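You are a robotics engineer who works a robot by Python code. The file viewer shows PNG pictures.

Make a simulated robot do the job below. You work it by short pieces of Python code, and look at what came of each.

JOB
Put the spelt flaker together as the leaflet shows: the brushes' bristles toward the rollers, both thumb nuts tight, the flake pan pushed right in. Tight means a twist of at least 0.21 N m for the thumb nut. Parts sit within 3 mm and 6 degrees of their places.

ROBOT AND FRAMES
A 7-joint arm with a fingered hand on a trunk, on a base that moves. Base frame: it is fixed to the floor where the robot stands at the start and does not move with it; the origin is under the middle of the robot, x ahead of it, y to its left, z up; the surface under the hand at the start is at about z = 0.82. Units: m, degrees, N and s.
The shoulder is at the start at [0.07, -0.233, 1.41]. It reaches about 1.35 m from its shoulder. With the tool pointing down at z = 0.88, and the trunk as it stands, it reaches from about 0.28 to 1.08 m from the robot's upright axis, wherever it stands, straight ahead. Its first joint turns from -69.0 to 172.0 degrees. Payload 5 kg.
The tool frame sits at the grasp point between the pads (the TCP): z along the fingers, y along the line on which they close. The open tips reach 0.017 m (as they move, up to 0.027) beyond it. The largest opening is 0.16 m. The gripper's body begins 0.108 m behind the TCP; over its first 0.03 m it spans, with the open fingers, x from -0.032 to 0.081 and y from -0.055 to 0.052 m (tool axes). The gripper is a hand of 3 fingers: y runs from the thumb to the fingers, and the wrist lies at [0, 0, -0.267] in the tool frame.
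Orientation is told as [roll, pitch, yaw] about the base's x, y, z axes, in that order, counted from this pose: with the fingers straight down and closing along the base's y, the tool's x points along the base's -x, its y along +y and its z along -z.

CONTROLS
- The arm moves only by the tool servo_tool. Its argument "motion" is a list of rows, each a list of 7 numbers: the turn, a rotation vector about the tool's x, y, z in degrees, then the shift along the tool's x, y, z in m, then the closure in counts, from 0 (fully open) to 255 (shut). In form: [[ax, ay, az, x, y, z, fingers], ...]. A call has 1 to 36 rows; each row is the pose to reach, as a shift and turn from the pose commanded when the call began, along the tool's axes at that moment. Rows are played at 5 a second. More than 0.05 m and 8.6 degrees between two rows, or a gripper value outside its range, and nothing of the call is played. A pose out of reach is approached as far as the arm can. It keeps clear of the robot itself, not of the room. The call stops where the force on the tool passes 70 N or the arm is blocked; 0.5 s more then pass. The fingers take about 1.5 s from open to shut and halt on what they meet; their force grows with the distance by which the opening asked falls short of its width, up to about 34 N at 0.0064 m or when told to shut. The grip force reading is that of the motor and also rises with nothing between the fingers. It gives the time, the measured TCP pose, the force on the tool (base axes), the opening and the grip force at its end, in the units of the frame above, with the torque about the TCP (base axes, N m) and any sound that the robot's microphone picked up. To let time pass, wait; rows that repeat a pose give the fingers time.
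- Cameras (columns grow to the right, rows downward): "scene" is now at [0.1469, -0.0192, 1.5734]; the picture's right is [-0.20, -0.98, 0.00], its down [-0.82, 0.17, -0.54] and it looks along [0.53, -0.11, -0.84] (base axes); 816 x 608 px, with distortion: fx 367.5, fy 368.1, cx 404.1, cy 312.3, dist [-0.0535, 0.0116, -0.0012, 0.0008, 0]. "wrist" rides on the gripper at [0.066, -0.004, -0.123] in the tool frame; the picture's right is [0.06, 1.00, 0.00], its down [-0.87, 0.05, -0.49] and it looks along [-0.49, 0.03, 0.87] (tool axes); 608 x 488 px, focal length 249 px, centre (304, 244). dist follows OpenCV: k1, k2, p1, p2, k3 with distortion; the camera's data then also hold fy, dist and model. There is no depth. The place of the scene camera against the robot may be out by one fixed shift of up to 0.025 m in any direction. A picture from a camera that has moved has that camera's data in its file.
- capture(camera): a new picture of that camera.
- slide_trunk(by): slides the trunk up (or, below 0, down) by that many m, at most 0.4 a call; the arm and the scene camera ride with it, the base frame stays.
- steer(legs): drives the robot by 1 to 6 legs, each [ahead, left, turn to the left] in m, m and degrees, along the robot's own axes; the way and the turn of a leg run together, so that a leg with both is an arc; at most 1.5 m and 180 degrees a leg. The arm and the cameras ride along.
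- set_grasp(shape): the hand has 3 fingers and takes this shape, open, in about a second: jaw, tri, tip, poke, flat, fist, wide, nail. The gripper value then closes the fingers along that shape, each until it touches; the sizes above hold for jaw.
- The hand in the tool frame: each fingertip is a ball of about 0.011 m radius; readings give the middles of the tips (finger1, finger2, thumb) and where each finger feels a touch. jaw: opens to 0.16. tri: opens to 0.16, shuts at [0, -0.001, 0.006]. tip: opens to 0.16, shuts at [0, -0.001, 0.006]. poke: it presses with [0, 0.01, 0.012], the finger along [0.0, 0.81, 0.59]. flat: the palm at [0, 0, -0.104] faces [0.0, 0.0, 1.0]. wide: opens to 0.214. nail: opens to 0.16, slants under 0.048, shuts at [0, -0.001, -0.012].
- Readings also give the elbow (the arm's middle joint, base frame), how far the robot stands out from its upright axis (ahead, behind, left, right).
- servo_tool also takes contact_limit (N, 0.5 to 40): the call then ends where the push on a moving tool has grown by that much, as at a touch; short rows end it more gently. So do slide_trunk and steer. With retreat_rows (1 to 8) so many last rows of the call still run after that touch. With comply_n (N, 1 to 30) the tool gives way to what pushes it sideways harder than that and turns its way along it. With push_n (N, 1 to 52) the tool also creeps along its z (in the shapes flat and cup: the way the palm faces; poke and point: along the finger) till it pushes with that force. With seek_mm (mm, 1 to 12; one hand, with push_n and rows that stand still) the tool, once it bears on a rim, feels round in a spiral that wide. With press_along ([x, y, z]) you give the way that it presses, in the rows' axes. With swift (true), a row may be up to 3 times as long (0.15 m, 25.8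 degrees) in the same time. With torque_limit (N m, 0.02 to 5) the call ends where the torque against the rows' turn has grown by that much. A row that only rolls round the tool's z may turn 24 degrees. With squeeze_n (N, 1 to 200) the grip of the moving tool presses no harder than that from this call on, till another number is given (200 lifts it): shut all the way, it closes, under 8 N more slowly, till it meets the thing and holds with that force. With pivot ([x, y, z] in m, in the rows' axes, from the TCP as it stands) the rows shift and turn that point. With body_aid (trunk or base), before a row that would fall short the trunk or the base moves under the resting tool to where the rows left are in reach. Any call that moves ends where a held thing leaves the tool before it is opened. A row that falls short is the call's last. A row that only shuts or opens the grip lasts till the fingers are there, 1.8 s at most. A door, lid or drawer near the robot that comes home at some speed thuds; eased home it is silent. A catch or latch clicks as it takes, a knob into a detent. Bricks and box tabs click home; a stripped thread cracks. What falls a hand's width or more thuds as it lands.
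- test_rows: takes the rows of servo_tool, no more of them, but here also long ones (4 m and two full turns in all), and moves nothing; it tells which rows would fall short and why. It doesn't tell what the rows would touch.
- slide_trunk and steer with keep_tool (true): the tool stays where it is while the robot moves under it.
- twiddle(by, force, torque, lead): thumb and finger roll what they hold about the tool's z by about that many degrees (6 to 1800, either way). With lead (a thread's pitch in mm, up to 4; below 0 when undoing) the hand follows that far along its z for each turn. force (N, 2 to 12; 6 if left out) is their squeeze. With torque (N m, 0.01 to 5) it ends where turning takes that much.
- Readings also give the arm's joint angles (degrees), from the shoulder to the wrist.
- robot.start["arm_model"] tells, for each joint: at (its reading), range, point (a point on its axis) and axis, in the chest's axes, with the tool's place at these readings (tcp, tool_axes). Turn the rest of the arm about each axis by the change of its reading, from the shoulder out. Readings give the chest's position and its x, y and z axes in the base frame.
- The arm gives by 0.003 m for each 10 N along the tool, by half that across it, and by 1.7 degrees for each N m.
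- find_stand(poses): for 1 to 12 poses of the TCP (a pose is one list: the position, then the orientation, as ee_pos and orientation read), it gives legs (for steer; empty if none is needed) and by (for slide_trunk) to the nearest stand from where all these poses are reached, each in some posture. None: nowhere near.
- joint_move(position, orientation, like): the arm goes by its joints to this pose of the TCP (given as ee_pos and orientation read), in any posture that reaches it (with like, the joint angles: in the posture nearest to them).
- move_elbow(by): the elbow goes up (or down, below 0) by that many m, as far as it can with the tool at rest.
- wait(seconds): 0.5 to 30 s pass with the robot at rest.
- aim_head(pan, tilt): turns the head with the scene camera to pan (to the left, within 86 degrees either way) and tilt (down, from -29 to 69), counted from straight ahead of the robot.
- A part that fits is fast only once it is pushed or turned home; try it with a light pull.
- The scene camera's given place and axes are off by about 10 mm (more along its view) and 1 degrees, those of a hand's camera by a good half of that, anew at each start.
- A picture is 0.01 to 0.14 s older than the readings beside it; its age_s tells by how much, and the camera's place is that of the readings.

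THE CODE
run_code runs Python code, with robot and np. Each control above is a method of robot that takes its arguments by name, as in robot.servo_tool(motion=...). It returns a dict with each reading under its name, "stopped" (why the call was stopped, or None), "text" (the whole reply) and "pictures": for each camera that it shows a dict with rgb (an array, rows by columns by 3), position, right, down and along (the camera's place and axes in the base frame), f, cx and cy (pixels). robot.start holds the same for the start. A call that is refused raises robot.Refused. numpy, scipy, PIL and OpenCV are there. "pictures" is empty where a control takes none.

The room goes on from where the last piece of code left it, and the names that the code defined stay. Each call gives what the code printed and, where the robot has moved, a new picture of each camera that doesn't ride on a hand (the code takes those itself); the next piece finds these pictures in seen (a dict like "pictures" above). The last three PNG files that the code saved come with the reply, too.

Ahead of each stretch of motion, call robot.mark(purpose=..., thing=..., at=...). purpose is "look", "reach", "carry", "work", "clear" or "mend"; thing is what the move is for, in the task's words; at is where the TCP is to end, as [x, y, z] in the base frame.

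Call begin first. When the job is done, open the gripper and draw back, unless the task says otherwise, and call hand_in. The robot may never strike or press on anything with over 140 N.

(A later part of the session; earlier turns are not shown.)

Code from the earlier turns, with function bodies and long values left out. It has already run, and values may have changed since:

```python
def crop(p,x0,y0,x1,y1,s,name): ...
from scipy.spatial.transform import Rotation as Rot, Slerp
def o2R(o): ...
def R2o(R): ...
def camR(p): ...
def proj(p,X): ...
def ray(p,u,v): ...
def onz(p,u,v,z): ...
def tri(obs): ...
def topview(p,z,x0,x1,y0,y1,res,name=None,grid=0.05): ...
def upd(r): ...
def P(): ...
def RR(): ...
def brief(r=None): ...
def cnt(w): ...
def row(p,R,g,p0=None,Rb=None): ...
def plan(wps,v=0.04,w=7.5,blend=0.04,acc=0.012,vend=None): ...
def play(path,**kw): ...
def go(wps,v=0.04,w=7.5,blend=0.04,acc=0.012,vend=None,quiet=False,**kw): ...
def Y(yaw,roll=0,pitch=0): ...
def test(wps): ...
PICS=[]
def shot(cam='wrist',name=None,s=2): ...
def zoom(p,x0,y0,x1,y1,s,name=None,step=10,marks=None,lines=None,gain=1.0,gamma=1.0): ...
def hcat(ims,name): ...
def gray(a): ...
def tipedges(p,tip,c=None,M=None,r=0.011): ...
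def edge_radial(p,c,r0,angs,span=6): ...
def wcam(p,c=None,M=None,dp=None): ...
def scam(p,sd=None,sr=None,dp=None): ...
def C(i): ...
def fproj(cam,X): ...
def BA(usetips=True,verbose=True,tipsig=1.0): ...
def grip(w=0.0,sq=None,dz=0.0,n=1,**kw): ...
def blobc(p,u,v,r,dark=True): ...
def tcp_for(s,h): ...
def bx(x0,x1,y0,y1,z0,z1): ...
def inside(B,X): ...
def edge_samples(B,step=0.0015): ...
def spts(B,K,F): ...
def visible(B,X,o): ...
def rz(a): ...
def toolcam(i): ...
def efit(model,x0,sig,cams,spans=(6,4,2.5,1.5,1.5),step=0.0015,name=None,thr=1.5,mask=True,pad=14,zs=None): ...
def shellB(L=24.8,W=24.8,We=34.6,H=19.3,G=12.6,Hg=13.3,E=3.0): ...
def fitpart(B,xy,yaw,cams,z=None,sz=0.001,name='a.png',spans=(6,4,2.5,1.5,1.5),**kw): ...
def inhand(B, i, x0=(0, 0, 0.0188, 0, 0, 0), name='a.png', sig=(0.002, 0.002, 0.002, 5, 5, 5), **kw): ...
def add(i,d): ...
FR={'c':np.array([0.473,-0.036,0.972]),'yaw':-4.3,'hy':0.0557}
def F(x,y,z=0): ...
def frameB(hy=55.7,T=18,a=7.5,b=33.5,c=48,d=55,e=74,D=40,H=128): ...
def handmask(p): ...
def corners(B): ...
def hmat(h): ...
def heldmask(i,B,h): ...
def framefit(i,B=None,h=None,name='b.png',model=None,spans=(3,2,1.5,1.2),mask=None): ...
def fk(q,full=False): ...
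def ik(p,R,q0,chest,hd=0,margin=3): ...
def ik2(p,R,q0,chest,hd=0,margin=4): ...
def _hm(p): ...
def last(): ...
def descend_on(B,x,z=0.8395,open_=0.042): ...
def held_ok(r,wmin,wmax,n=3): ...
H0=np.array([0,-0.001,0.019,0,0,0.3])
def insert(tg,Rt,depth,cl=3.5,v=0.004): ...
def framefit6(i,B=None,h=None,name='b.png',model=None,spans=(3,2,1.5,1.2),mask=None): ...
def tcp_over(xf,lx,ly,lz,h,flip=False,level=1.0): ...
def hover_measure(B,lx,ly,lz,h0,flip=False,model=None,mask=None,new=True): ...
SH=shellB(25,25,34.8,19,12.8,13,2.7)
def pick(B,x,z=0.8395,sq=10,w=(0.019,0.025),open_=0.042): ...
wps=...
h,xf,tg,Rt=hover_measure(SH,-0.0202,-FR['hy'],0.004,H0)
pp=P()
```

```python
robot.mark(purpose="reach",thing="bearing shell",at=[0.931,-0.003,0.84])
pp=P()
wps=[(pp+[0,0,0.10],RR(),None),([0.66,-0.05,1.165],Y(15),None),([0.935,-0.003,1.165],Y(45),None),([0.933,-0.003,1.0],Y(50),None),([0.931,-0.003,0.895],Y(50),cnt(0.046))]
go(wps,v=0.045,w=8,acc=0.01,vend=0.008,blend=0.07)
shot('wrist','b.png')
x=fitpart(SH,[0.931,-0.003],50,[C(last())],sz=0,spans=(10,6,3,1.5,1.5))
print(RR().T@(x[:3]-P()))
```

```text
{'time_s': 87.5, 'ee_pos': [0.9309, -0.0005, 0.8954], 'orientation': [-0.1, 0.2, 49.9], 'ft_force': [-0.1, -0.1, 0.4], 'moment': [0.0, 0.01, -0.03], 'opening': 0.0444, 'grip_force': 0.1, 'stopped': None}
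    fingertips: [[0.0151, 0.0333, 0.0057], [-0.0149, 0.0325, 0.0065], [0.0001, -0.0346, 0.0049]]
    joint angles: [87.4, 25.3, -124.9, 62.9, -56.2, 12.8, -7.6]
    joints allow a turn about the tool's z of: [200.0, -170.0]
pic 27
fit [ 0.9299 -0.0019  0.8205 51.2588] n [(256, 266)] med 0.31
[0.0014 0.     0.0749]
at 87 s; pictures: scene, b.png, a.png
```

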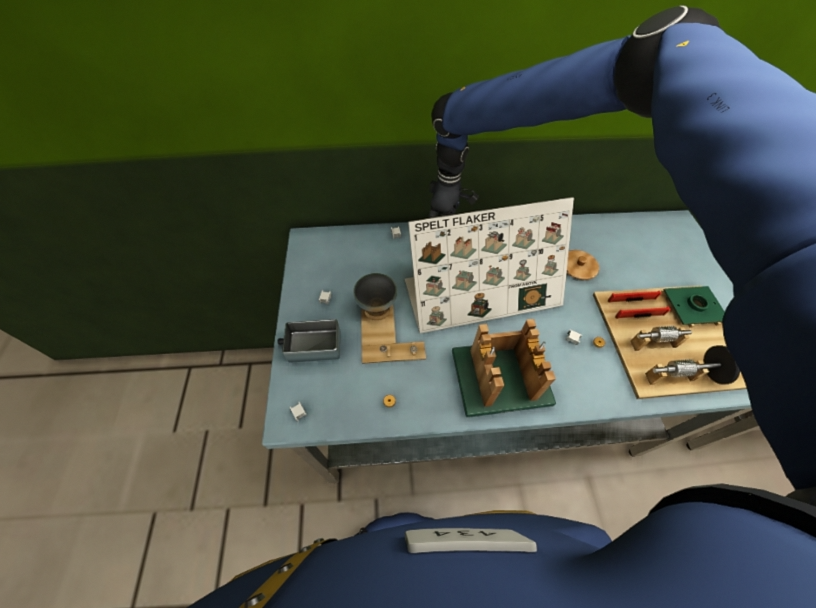

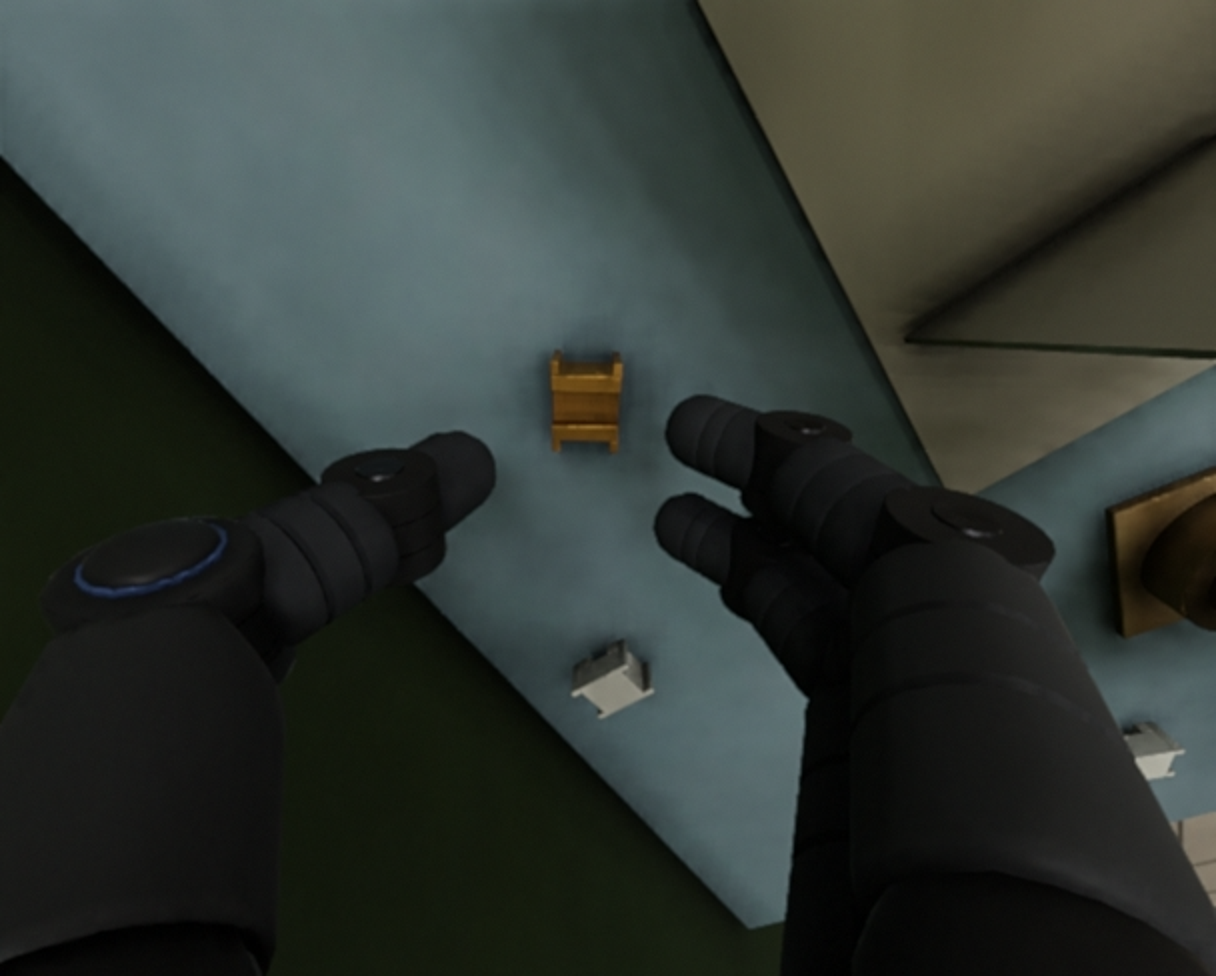

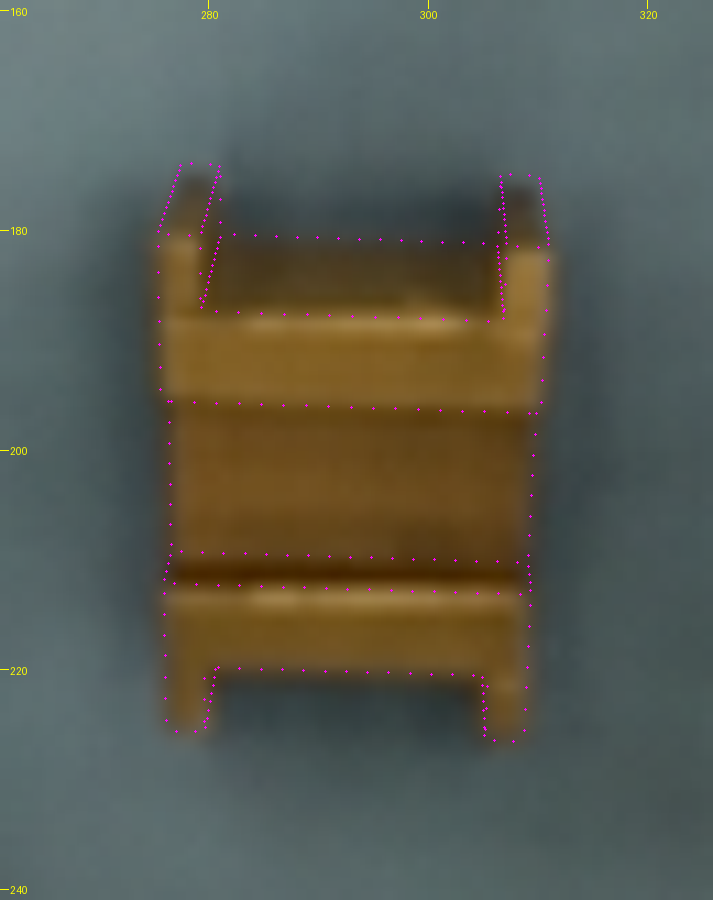

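```python
ok=pick(SH,x)
FN=np.r_[0.4722,-0.0386,0.9701,-4.35]
if ok:
    tg,Rt=tcp_over(FN,-0.0202,FR['hy'],0.006,H0)
    robot.mark(purpose="carry",thing="bearing shell",at=[float(tg[0]),float(tg[1]),0.949])
    pp=P()
    wps=[([pp[0]+0.003,pp[1],1.165],Y(45),None),([0.68,0.01,1.165],Y(20),None),([tg[0]+0.01,tg[1],1.06],Rt,None),([tg[0],tg[1],1.025],Rt,None),(tg,Rt,None)]
    t=robot.test_rows(motion=[row(w[0],w[1],255) for w in wps]); print(t['text'])
    if t['text'].startswith('every row'):
        go(wps,v=0.04,w=7.5,acc=0.007,vend=0.004,blend=0.06)
        h,xf,tg,Rt=hover_measure(SH,-0.0202,FR['hy'],0.004,H0)
```

```text
pic 28
fit [ 0.9311 -0.0016  0.8205 50.972 ] n [(244, 258)] med 0.29
in tool [-0.0016 -0.0004  0.0191] dyaw -0.1 [0.9297, -0.0025, 0.8396] [0.9, 0.5, 0.6]
pic 29
fit [ 0.9306 -0.0005  0.8205 51.2283] n [(240, 258)] med 0.35
corrected [ 0.0007 -0.001   0.0181]
{'time_s': 91.9, 'ee_pos': [0.9305, 0.0006, 0.8385], 'orientation': [0.3, 0.1, 51.2], 'ft_force': [0.4, 0.2, -0.1], 'moment': [-0.02, -0.03, -0.03], 'opening': 0.0213, 'grip_force': 10.3, 'stopped': None}
    mean force: [-0.04, -0.08, 0.57]
    fingertips: [[0.0154, 0.0221, 0.0056], [-0.0149, 0.0216, 0.0066], [0.0008, -0.0215, 0.0051]]
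    touch: [[0.0149, 0.0134, 0.006], [-0.0151, 0.013, 0.006], [0.0006, -0.0138, 0.0078]]
    joint angles: [81.8, 23.7, -122.7, 57.0, -55.2, 11.9, -12.1]
    joints allow a turn about the tool's z of: [210.0, -170.0]
every row is in reach
fingertips at the last pose, as now bent (base frame): [[0.443, 0.04, 0.989], [0.473, 0.038, 0.989], [0.455, -0.004, 0.99]]
{'time_s': 98.0, 'ee_pos': [0.4555, 0.0172, 0.9963], 'orientation': [0.1, 0.1, -3.7], 'ft_force': [-0.7, 0.8, -1.7], 'moment': [-0.05, 0.02, -0.02], 'opening': 0.0213, 'grip_force': 9.9, 'stopped': None}
    fingertips: [[0.0154, 0.0221, 0.0056], [-0.0149, 0.0216, 0.0066], [0.0008, -0.0215, 0.0051]]
    touch: [[0.0141, 0.0131, 0.0057], [-0.016, 0.0137, 0.0065], [-0.0003, -0.0121, 0.005]]
    joint angles: [93.0, 53.1, -124.2, 136.3, -65.7, -21.1, 81.7]
    joints allow a turn about the tool's z of: [90.0, -250.0]
pic 30
fit [ 0.0008 -0.0003  0.0177  0.504  -0.3813 -0.2482] n [(201, 222)] med 0.3
fit [ 0.4721 -0.0383  0.9715 -4.3654  0.0542 -0.2501] n [(377, 466)] med 0.24
offset [ 1.4596  1.9761 -3.1034] ori [ 0.      0.     -4.6136] [0.1, 0.1, -3.7]
at 98 s; pictures: scene, a.png, b.png
```

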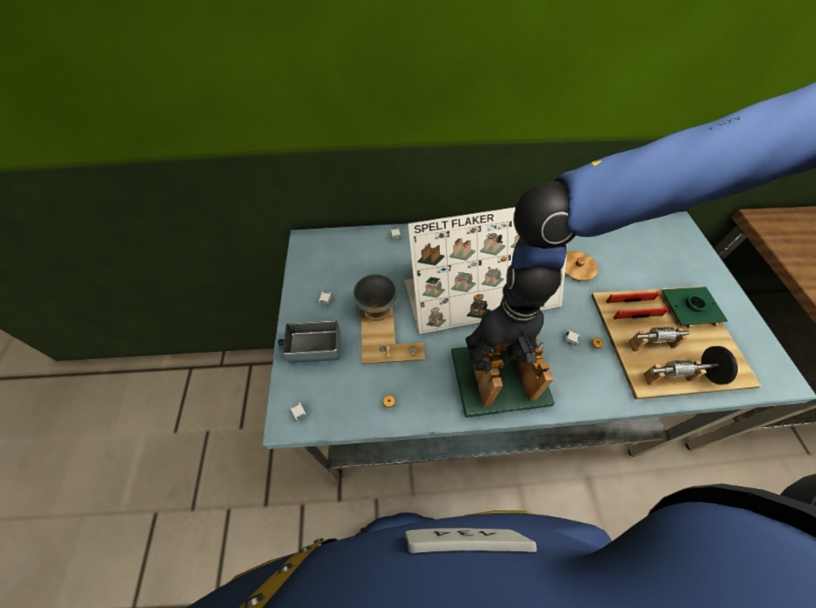

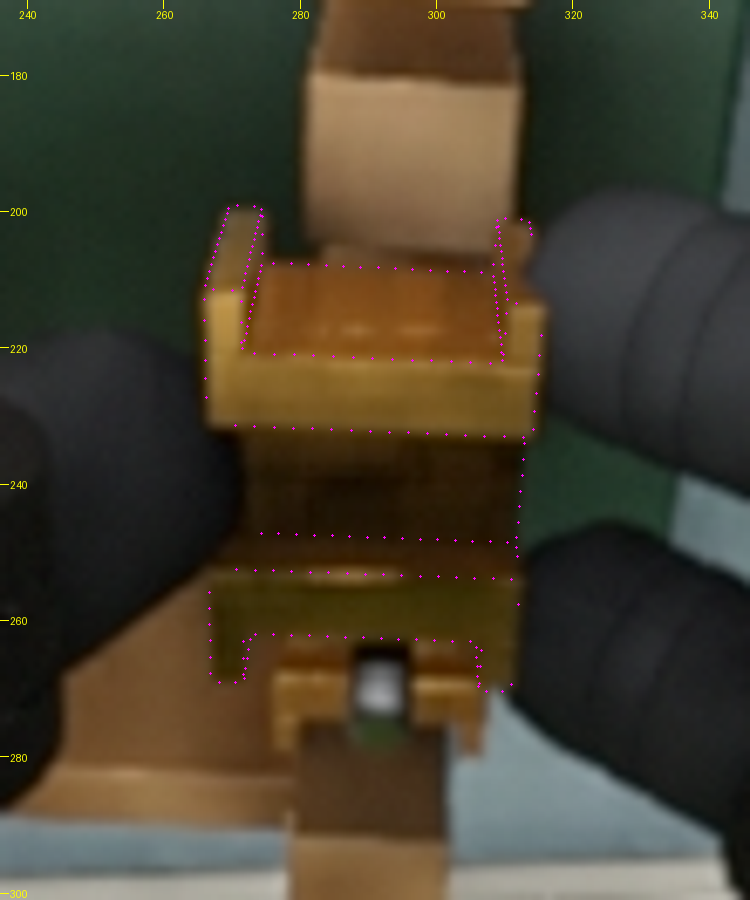

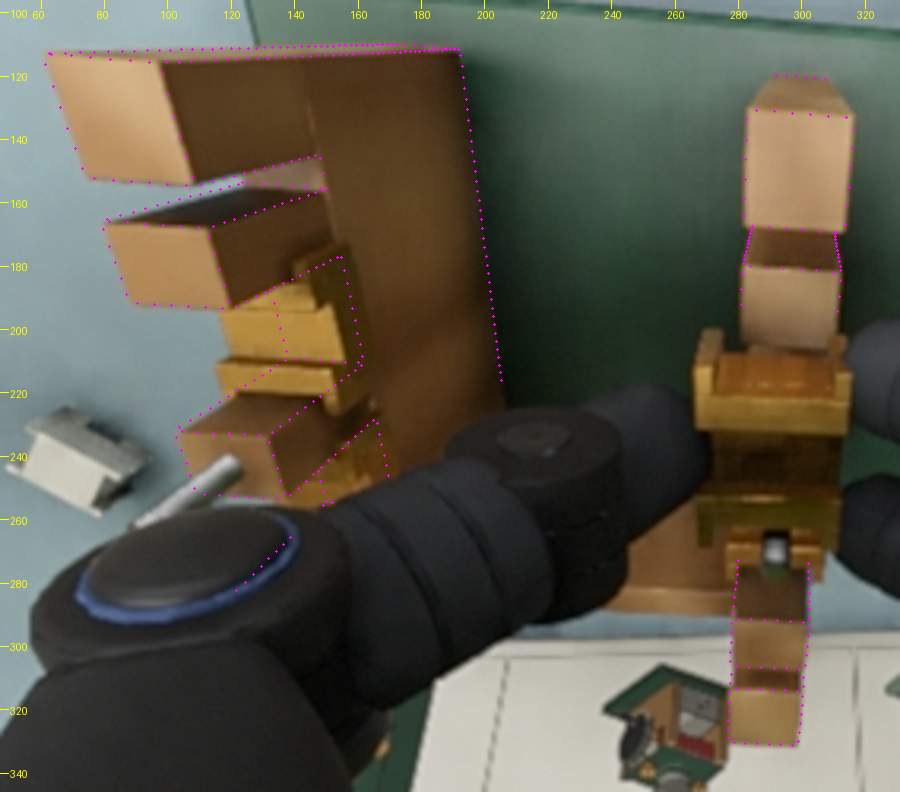

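```python
def align(B,lx,ly,lz,h,xf,tol=0.0005,tries=2,**kw):
    for k in range(tries+1):
        tg,Rt=tcp_over(xf,lx,ly,lz,h,kw.get('flip',False))
        ang=np.degrees(Rot.from_matrix(RR().T@Rt).magnitude())
        if np.linalg.norm((tg-P())[:2])<tol*1.4 and ang<1.3 or k==tries: break
        go([(tg,Rt if ang>0.8 else RR(),None)],v=0.002,w=1.5,acc=0.001,quiet=True)
        h,xf,tg,Rt=hover_measure(B,lx,ly,lz,h,**kw)
    return h,xf,tg,Rt
h,xf,tg,Rt=align(SH,-0.0202,FR['hy'],0.003,h,xf)
if np.linalg.norm((tg-P())[:2])<0.0009: r=insert(tg,RR(),0.047,v=0.0035)
```

```text
pic 31
fit [ 0.0008 -0.0004  0.0173  1.1578 -0.8157 -0.2142] n [(203, 219)] med 0.32
fit [ 0.4722 -0.0374  0.9707 -4.4528  0.0168 -0.2182] n [(361, 462)] med 0.24
offset [-0.4831  0.8401 -0.473 ] ori [ 0.4576  0.1165 -4.6665] [0.1, -0.3, -4.6]
pic 32
fit [ 0.0007 -0.0005  0.0172  1.1748 -1.0958 -0.1012] n [(200, 221)] med 0.28
fit [ 0.473  -0.0384  0.9705 -4.3339 -0.0945 -0.1928] n [(248, 461)] med 0.25
offset [ 1.6117 -0.5915 -0.7044] ori [ 0.4744  0.3963 -4.4335] [0.1, -0.3, -4.6]
at 100 s; pictures: scene, a.png, b.png
```

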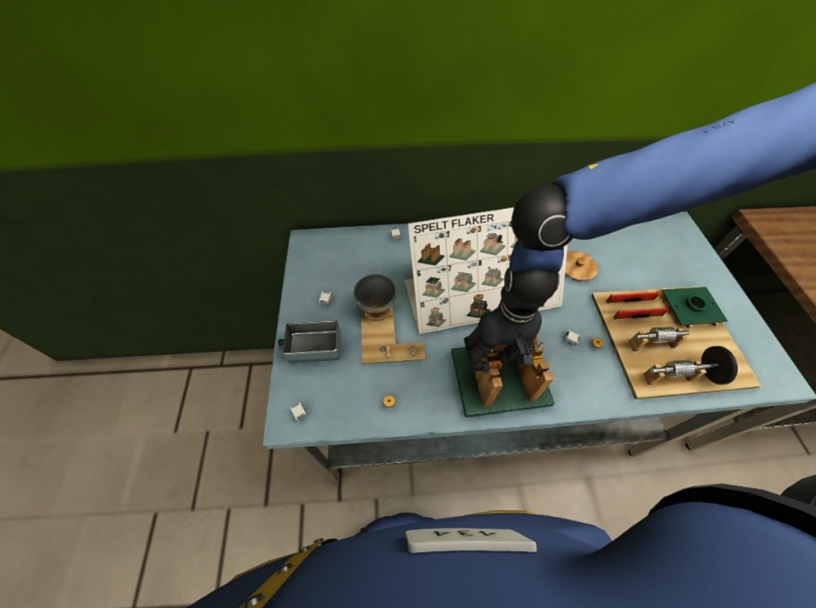

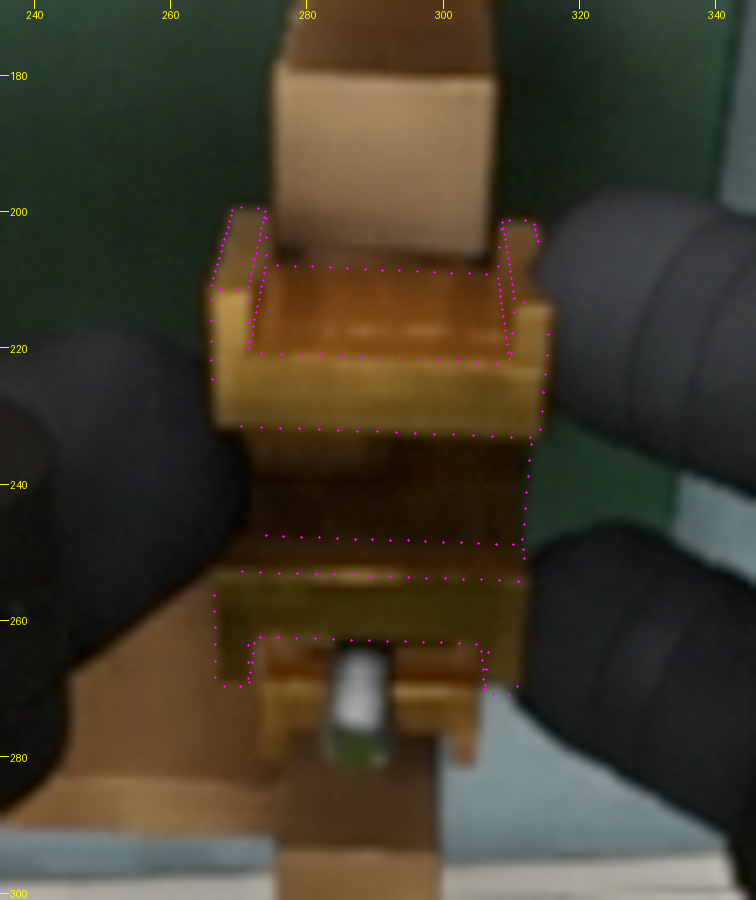

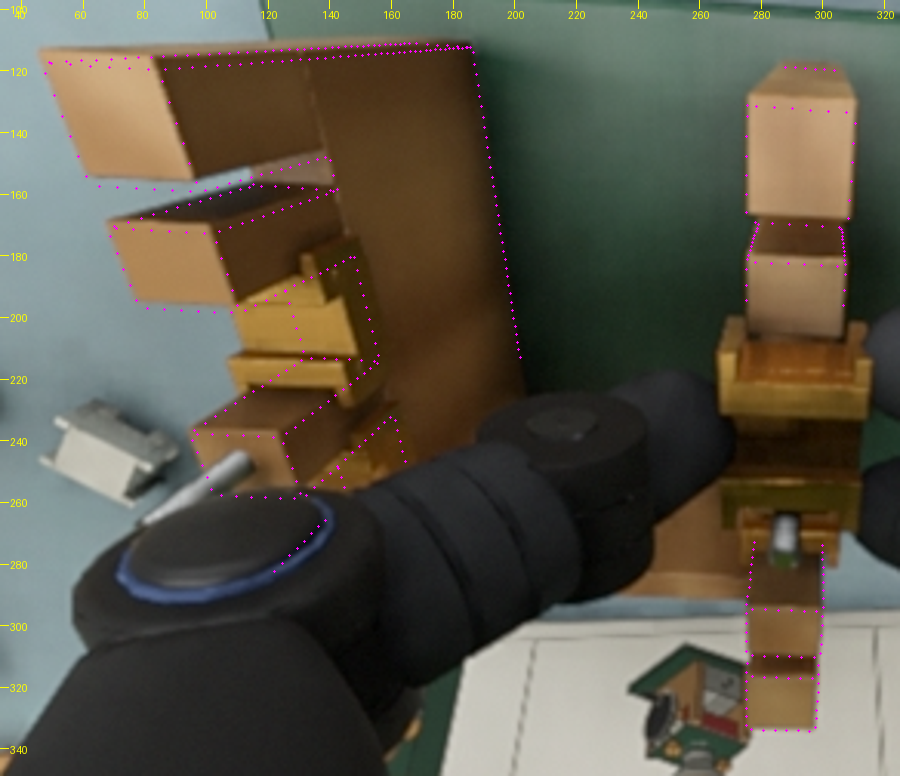

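```python
FR.update(c=FN[:3].copy(),yaw=FN[3])
framefit6.__defaults__=(None,None,'b.png',None,(6,4,2.5,1.5,1.2),None)
h,xf,tg,Rt=hover_measure(SH,-0.0202,FR['hy'],0.003,h,new=False)
```

```text
fit [ 0.0007 -0.0005  0.0172  1.1873 -1.101  -0.1007] n [(199, 221)] med 0.28
fit [ 0.4712 -0.0383  0.971  -4.4533  0.0043 -0.2119] n [(360, 465)] med 0.22
offset [-0.018 -0.375 -0.055] ori [ 0.4869  0.4014 -4.5524] [0.1, -0.3, -4.6]
at 100 s; pictures: a.png, b.png
```

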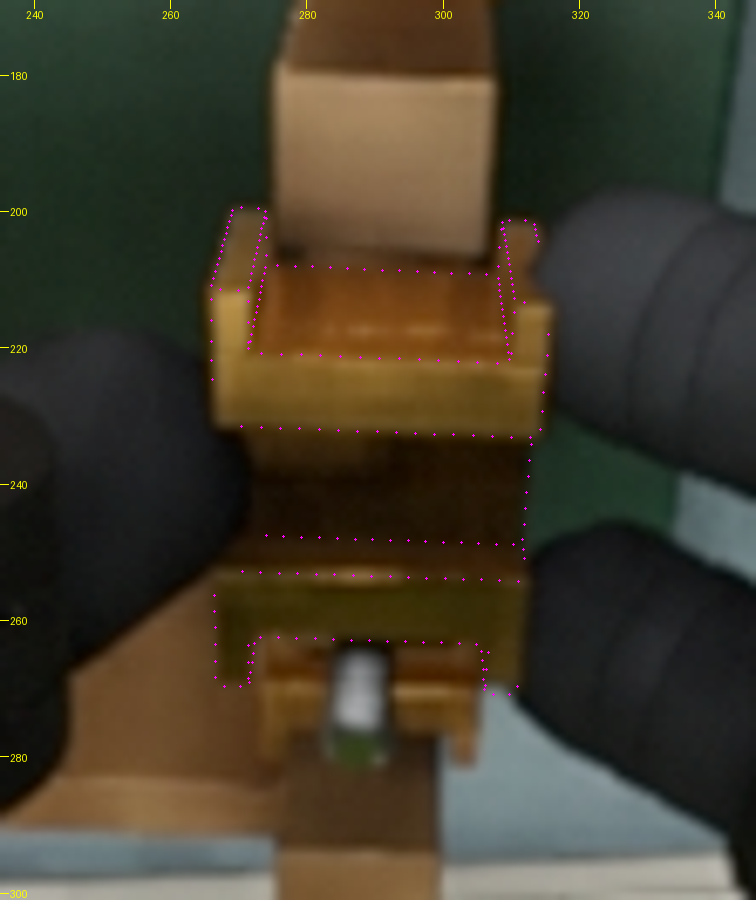

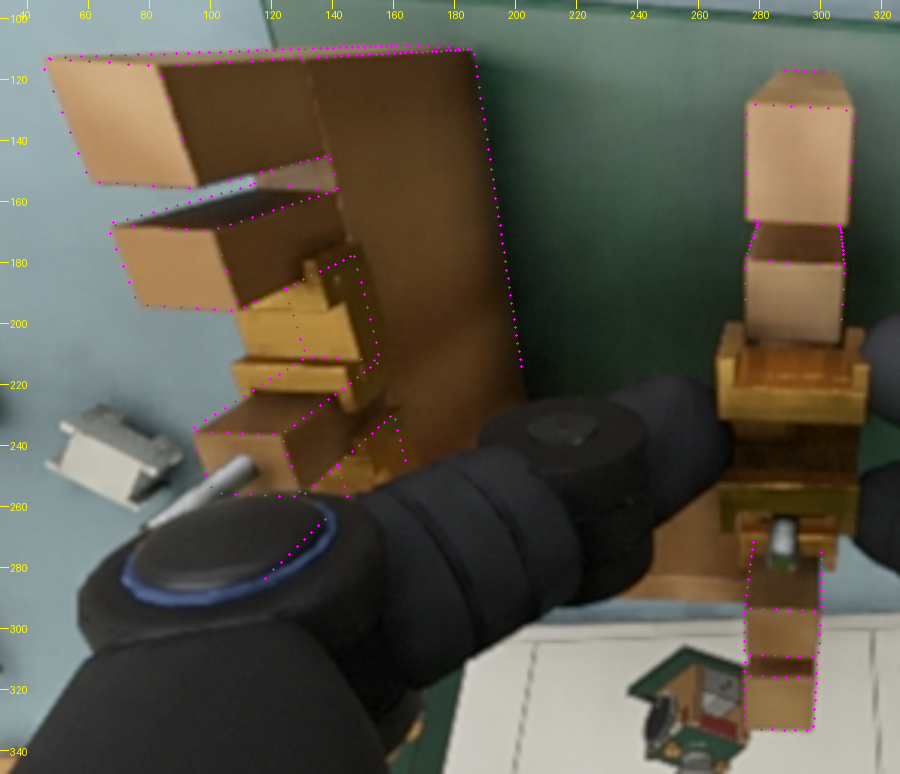

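```python
r=insert(tg,RR(),0.047,v=0.0035)
zoom(PICS[24],130,250,420,488,5,'a.png',gamma=0.75)
zoom(PICS[1],535,310,675,400,10,'b.png',gamma=0.8)
```

```text
{'time_s': 101.0, 'ee_pos': [0.4571, 0.0191, 0.988], 'orientation': [0.1, -0.3, -4.6], 'ft_force': [0.6, -0.2, -0.8], 'moment': [0.02, -0.03, 0.05], 'opening': 0.0213, 'grip_force': 9.9, 'stopped': "stopped in row 3: the force on the tool changed by as much as was asked; the commanded pose now lies on the row's line, as far along as the tool got"}
    fingertips: [[0.0154, 0.0221, 0.0056], [-0.0149, 0.0216, 0.0066], [0.0008, -0.0215, 0.0051]]
    touch: [[0.0147, 0.0128, 0.0063], [-0.0147, 0.013, 0.0058], [-0.0006, -0.0117, 0.0047]]
    joint angles: [92.0, 52.9, -124.1, 135.9, -65.3, -22.3, 82.3]
    joints allow a turn about the tool's z of: [90.0, -250.0]
    stopped in row 3: the force on the tool changed by as much as was asked; the commanded pose now lies on the row's line, as far along as the tool got
at 101 s; pictures: scene, a.png, b.png
```

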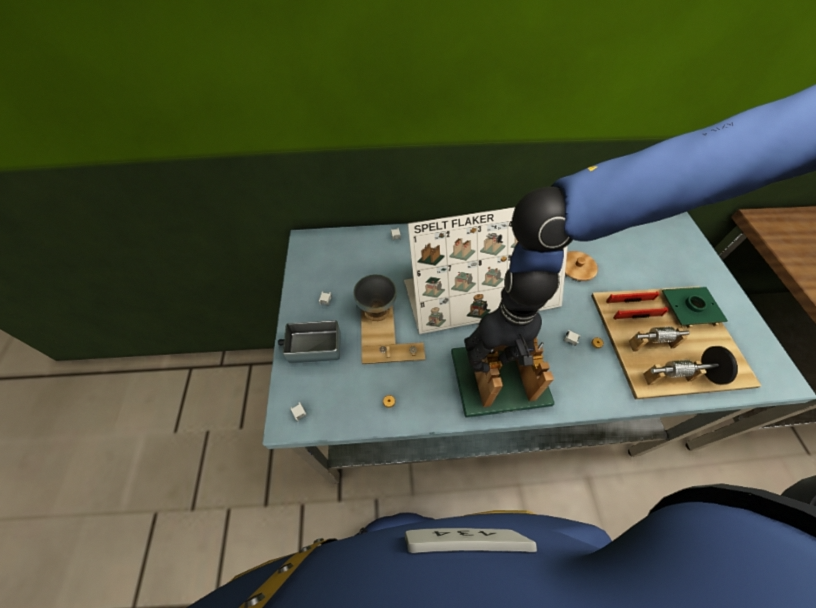

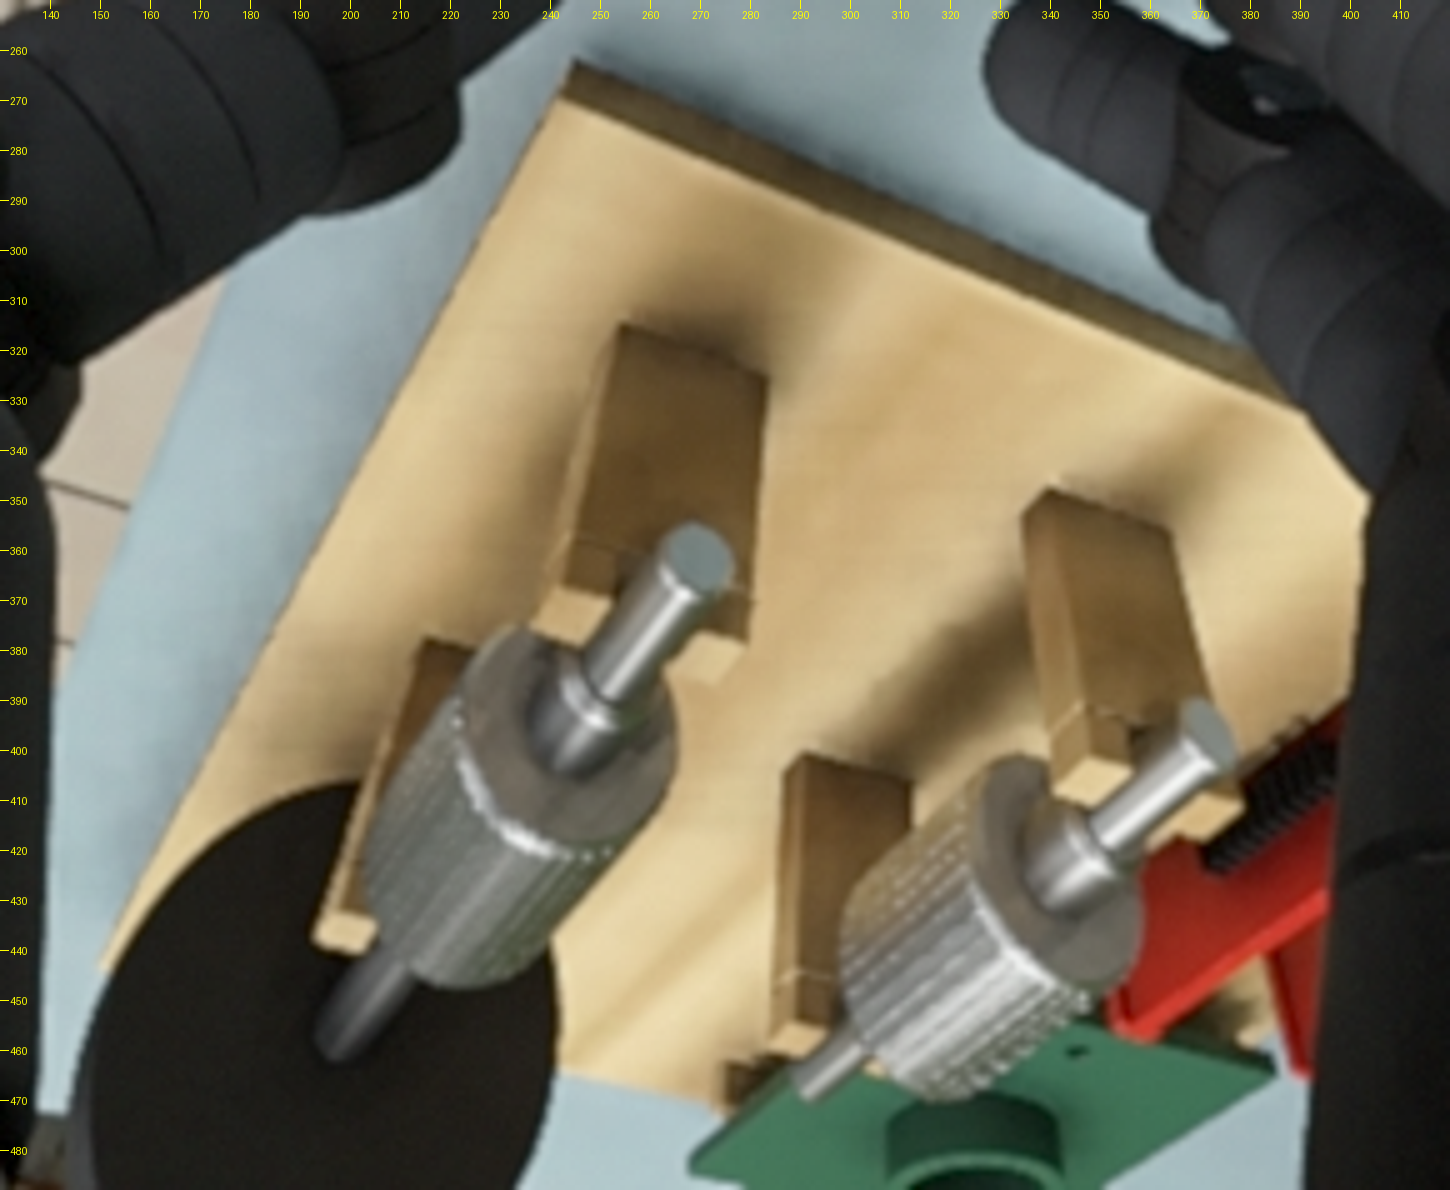

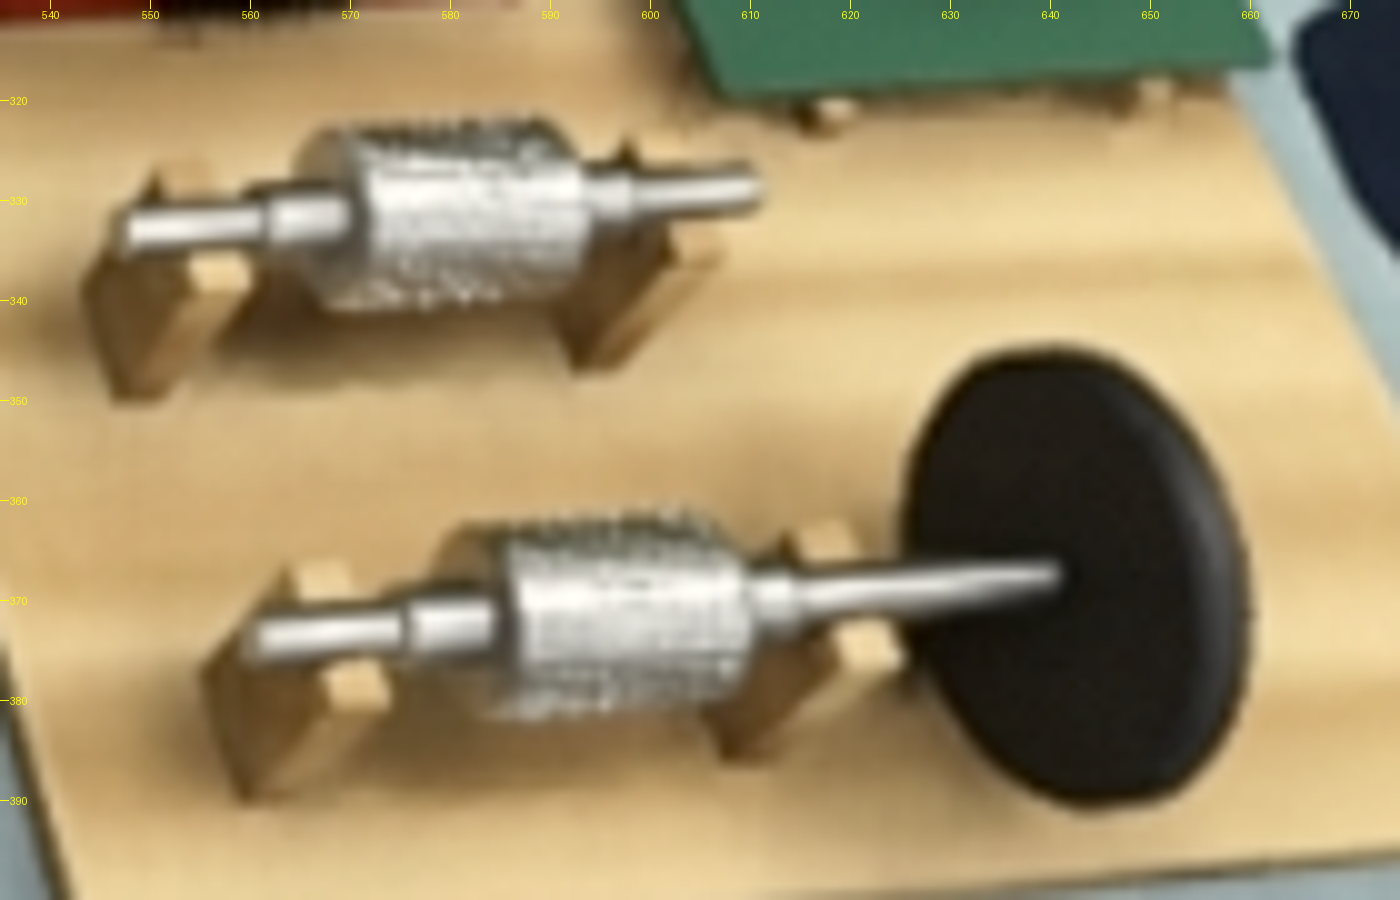

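```python
h,xf,tg,Rt=hover_measure(SH,-0.0202,FR['hy'],0.0,h)
hcat([zoom(PICS[i],255,170,325,300,8,gamma=0.7) for i in (26,32,33)],'c.png')
```

```text
pic 33
fit [ 0.0011 -0.0004  0.0174  0.9423  0.5006 -0.3443] n [(207, 220)] med 0.34
fit [ 0.4725 -0.0381  0.9709 -4.4418  0.006  -0.1877] n [(369, 463)] med 0.22
offset [0.6792 0.3343 0.2958] ori [ 0.2423  0.0007 -4.7861] [0.1, -0.3, -4.6]
at 101 s; pictures: a.png, b.png, c.png
```

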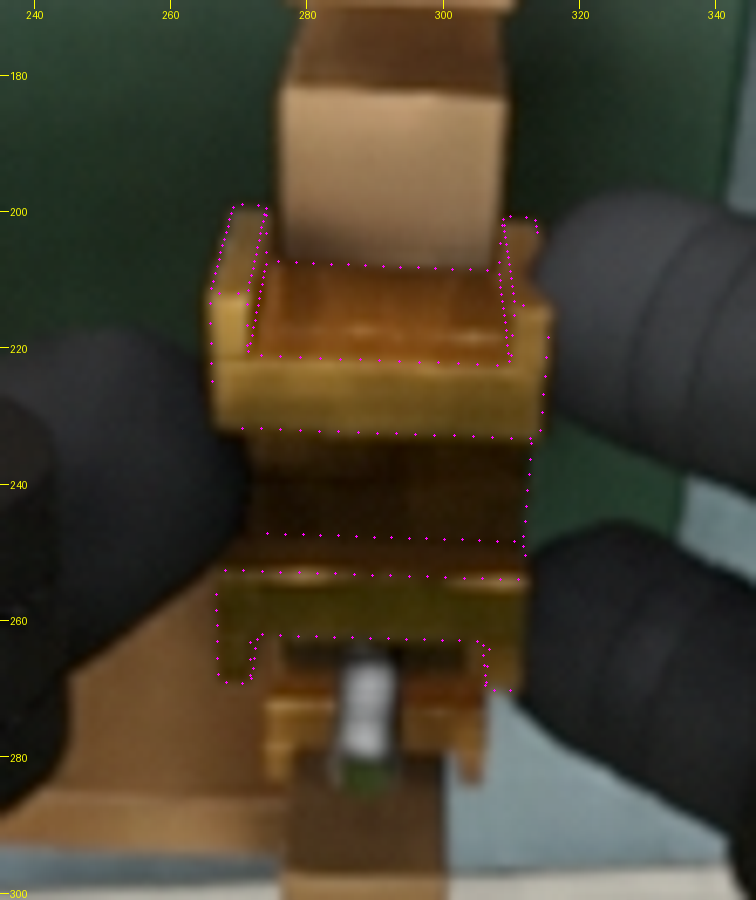

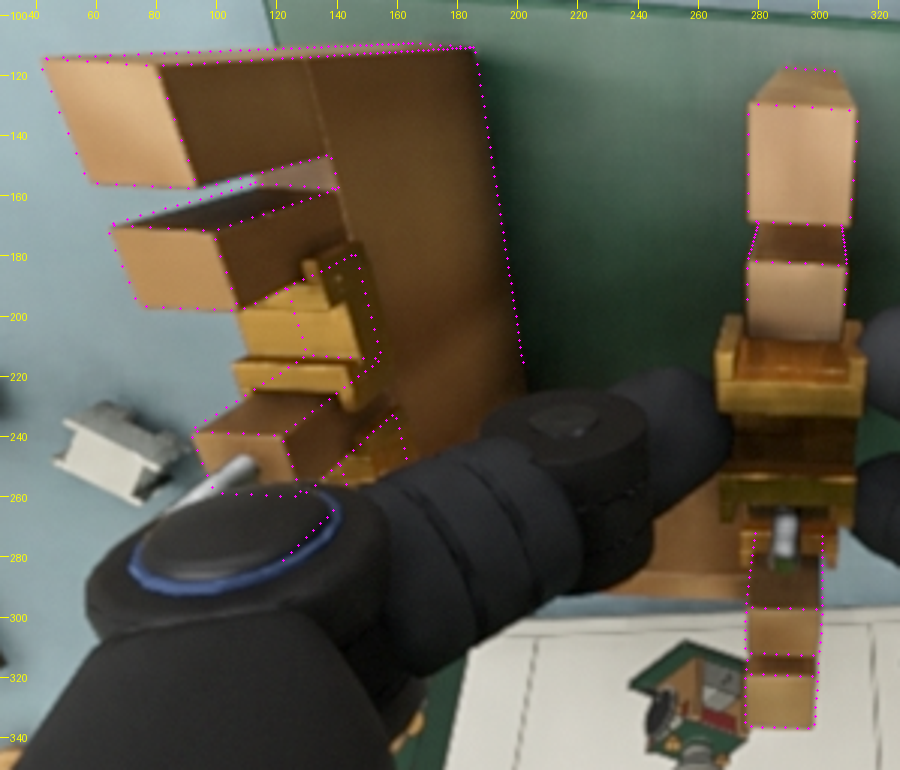

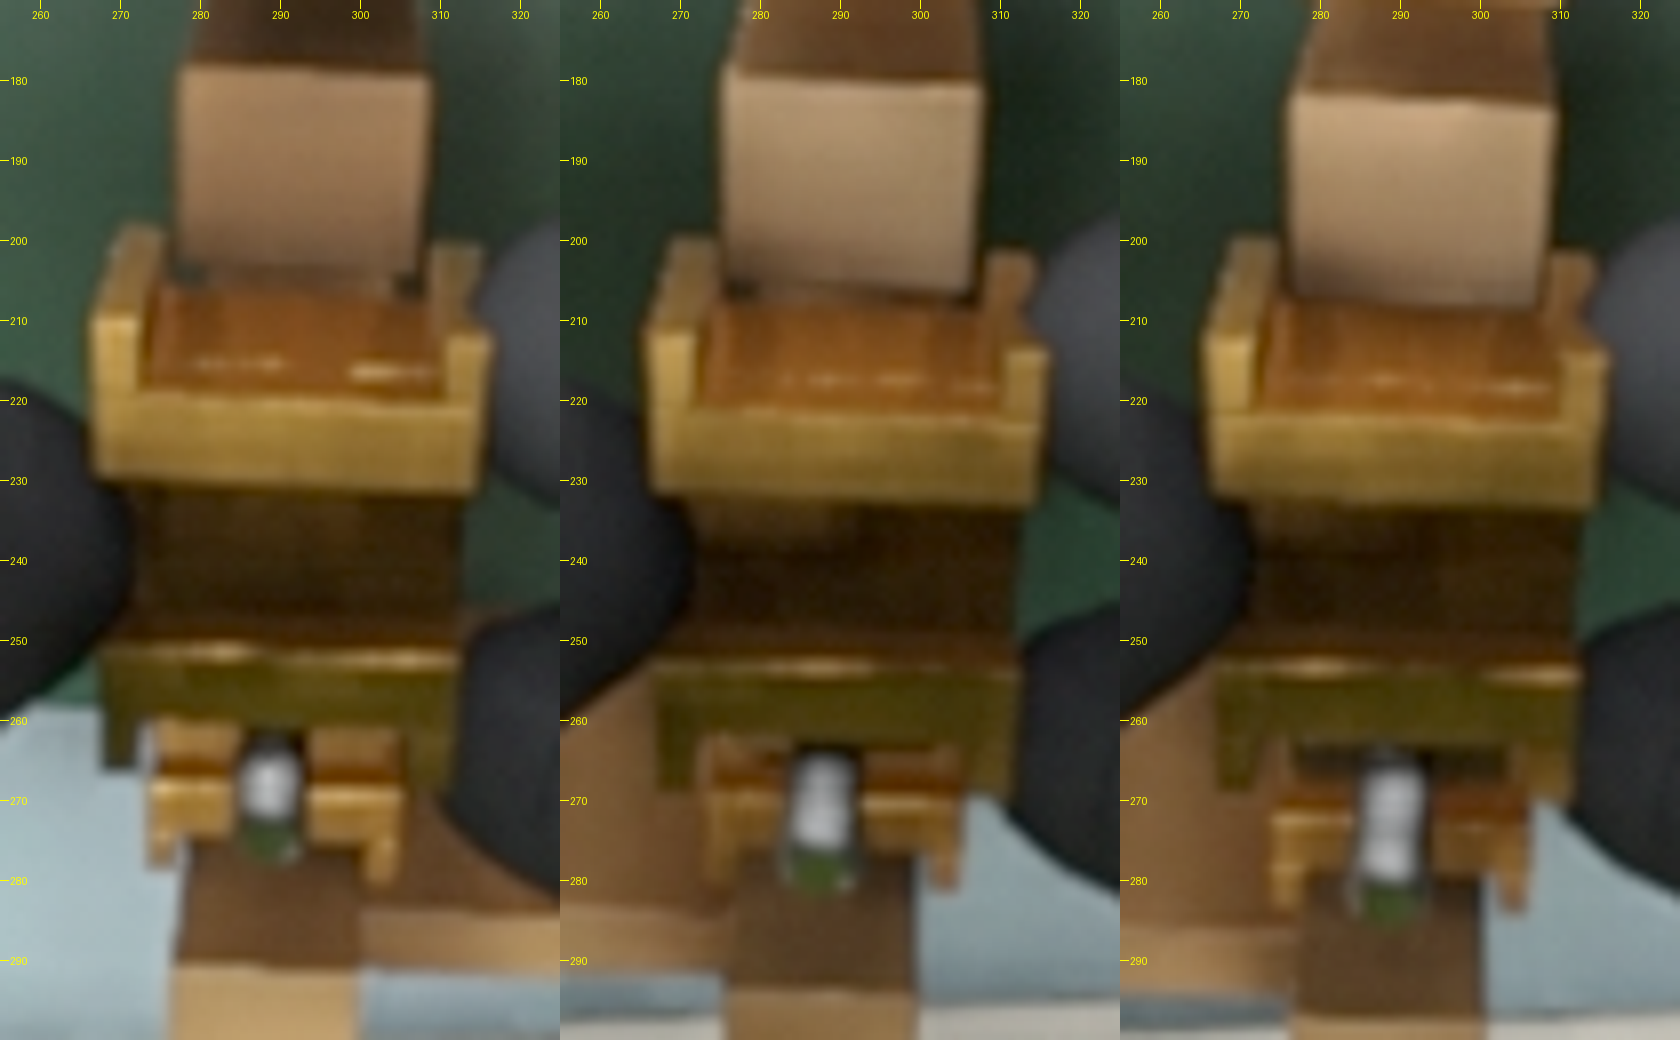

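```python
pp=P()
t=pp+[0.0009,0.0002,0]
r=go([(t+[0,0,0.0003],RR(),None),(t-[0,0,0.044],RR(),None)],v=0.0035,acc=0.001,blend=0.001,contact_limit=3.5)
```

```text
{'time_s': 104.6, 'ee_pos': [0.4571, 0.0189, 0.9479], 'orientation': [0.1, -0.3, -4.6], 'ft_force': [-0.6, -0.5, 0.2], 'moment': [-0.02, -0.02, 0.04], 'opening': 0.0215, 'grip_force': 10.0, 'stopped': "stopped in row 15: the force on the tool changed by as much as was asked; the commanded pose now lies on the row's line, as far along as the tool got"}
    fingertips: [[0.0154, 0.0221, 0.0056], [-0.0149, 0.0216, 0.0066], [0.0008, -0.0215, 0.0051]]
    touch: [[0.0149, 0.0133, 0.0063], [-0.0145, 0.0129, 0.0061], [0.0001, -0.0123, 0.0052]]
    joint angles: [87.7, 52.3, -124.4, 132.7, -62.7, -25.3, 79.3]
    joints allow a turn about the tool's z of: [90.0, -250.0]
    stopped in row 15: the force on the tool changed by as much as was asked; the commanded pose now lies on the row's line, as far along as the tool got
at 105 s; pictures: scene
```

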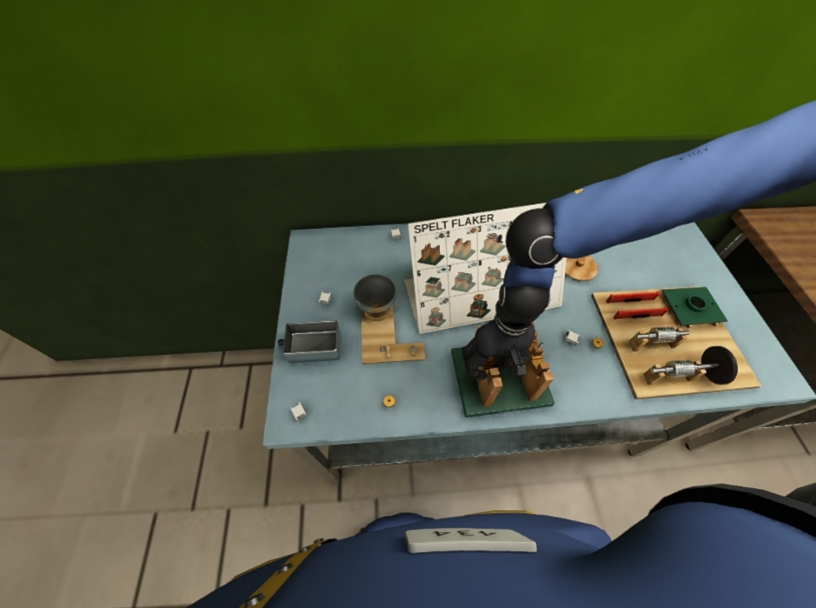

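```python
print('crank end',tri([(C(24),269.4,361.6),(C(1),559.8,374.0)]))
print('idle end',tri([(C(24),371.4,397.6),(C(1),547.3,333.2)]))
print('idle far end',tri([(C(24),292.5,466),(C(1),610.2,328.8)]))
print('wheel hub',tri([(C(24),197.5,457),(C(1),639.5,367.8)]))
print('board corner',tri([(C(24),241.4,269.6),(C(1),543.2,405.2)]))
print('wall top',tri([(C(0),24,151.5),(C(1),401.3,329.3)]))
def tilt(yaw,a):
    # tool turned about the (horizontal) tool x so that it points forward (away from the robot) by a degrees
    return Rot.from_rotvec(rz(yaw-90)@np.array([0,-a,0]),degrees=True).as_matrix()@Y(yaw)
print(tilt(85.6,45))
pp=P()
test([(pp+[0,0,0.1],RR()),([0.485,-0.48,1.02],Y(83)),([0.485,-0.48,0.885],Y(83)),([0.485,-0.48,1.03],Y(83)),([0.493,-0.04,1.05],Y(85.6)),([0.493,-0.04,0.95],Y(85.6)),([0.493,-0.04,1.05],Y(85.6)),([0.37,-0.47,1.0],tilt(83,45)),([0.389,-0.47,0.885],tilt(83,45)),([0.389,-0.47,1.04],tilt(83,45)),([0.452,-0.037,1.04],tilt(85.6,45)),([0.452,-0.037,0.95],tilt(85.6,45))])
```

```text
crank end (array([ 0.3891, -0.38  ,  0.8917]), [array([2.2, 1.3]), array([0.2, 0.9])])
idle end (array([ 0.4835, -0.3958,  0.889 ]), [array([ 2.6, -0.2]), array([0.8, 0.6])])
idle far end (array([ 0.465 , -0.5326,  0.8925]), [array([1.7, 0.6]), array([0.5, 0.8])])
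wheel hub (array([ 0.3682, -0.546 ,  0.8931]), [array([1.5, 1.1]), array([0.2, 0.9])])
board corner (array([ 0.3477, -0.3406,  0.8506]), [array([0.5, 1.1]), array([-0.2,  0.4])])
wall top (array([ 0.5353, -0.0874,  0.9219]), [array([ 0., -0.]), array([ 0., -0.])])
[[-0.0767 -0.705   0.705 ]
 [-0.9971  0.0542 -0.0542]
 [-0.     -0.7071 -0.7071]]
would fall short: row 11, 12 (row 11: joint 2, 3, 4 at its end (1 is at the shoulder); short by 0.145 m and 1.0 degrees; another posture of the arm reaches the last pose; with body_aid the robot looks for a place from which the rows are in reach)
fingertips at the last pose, as now bent (base frame): [[0.44, -0.05, 0.93], [0.443, -0.02, 0.93], [0.471, -0.037, 0.961]]
at 105 s; pictures: scene
```

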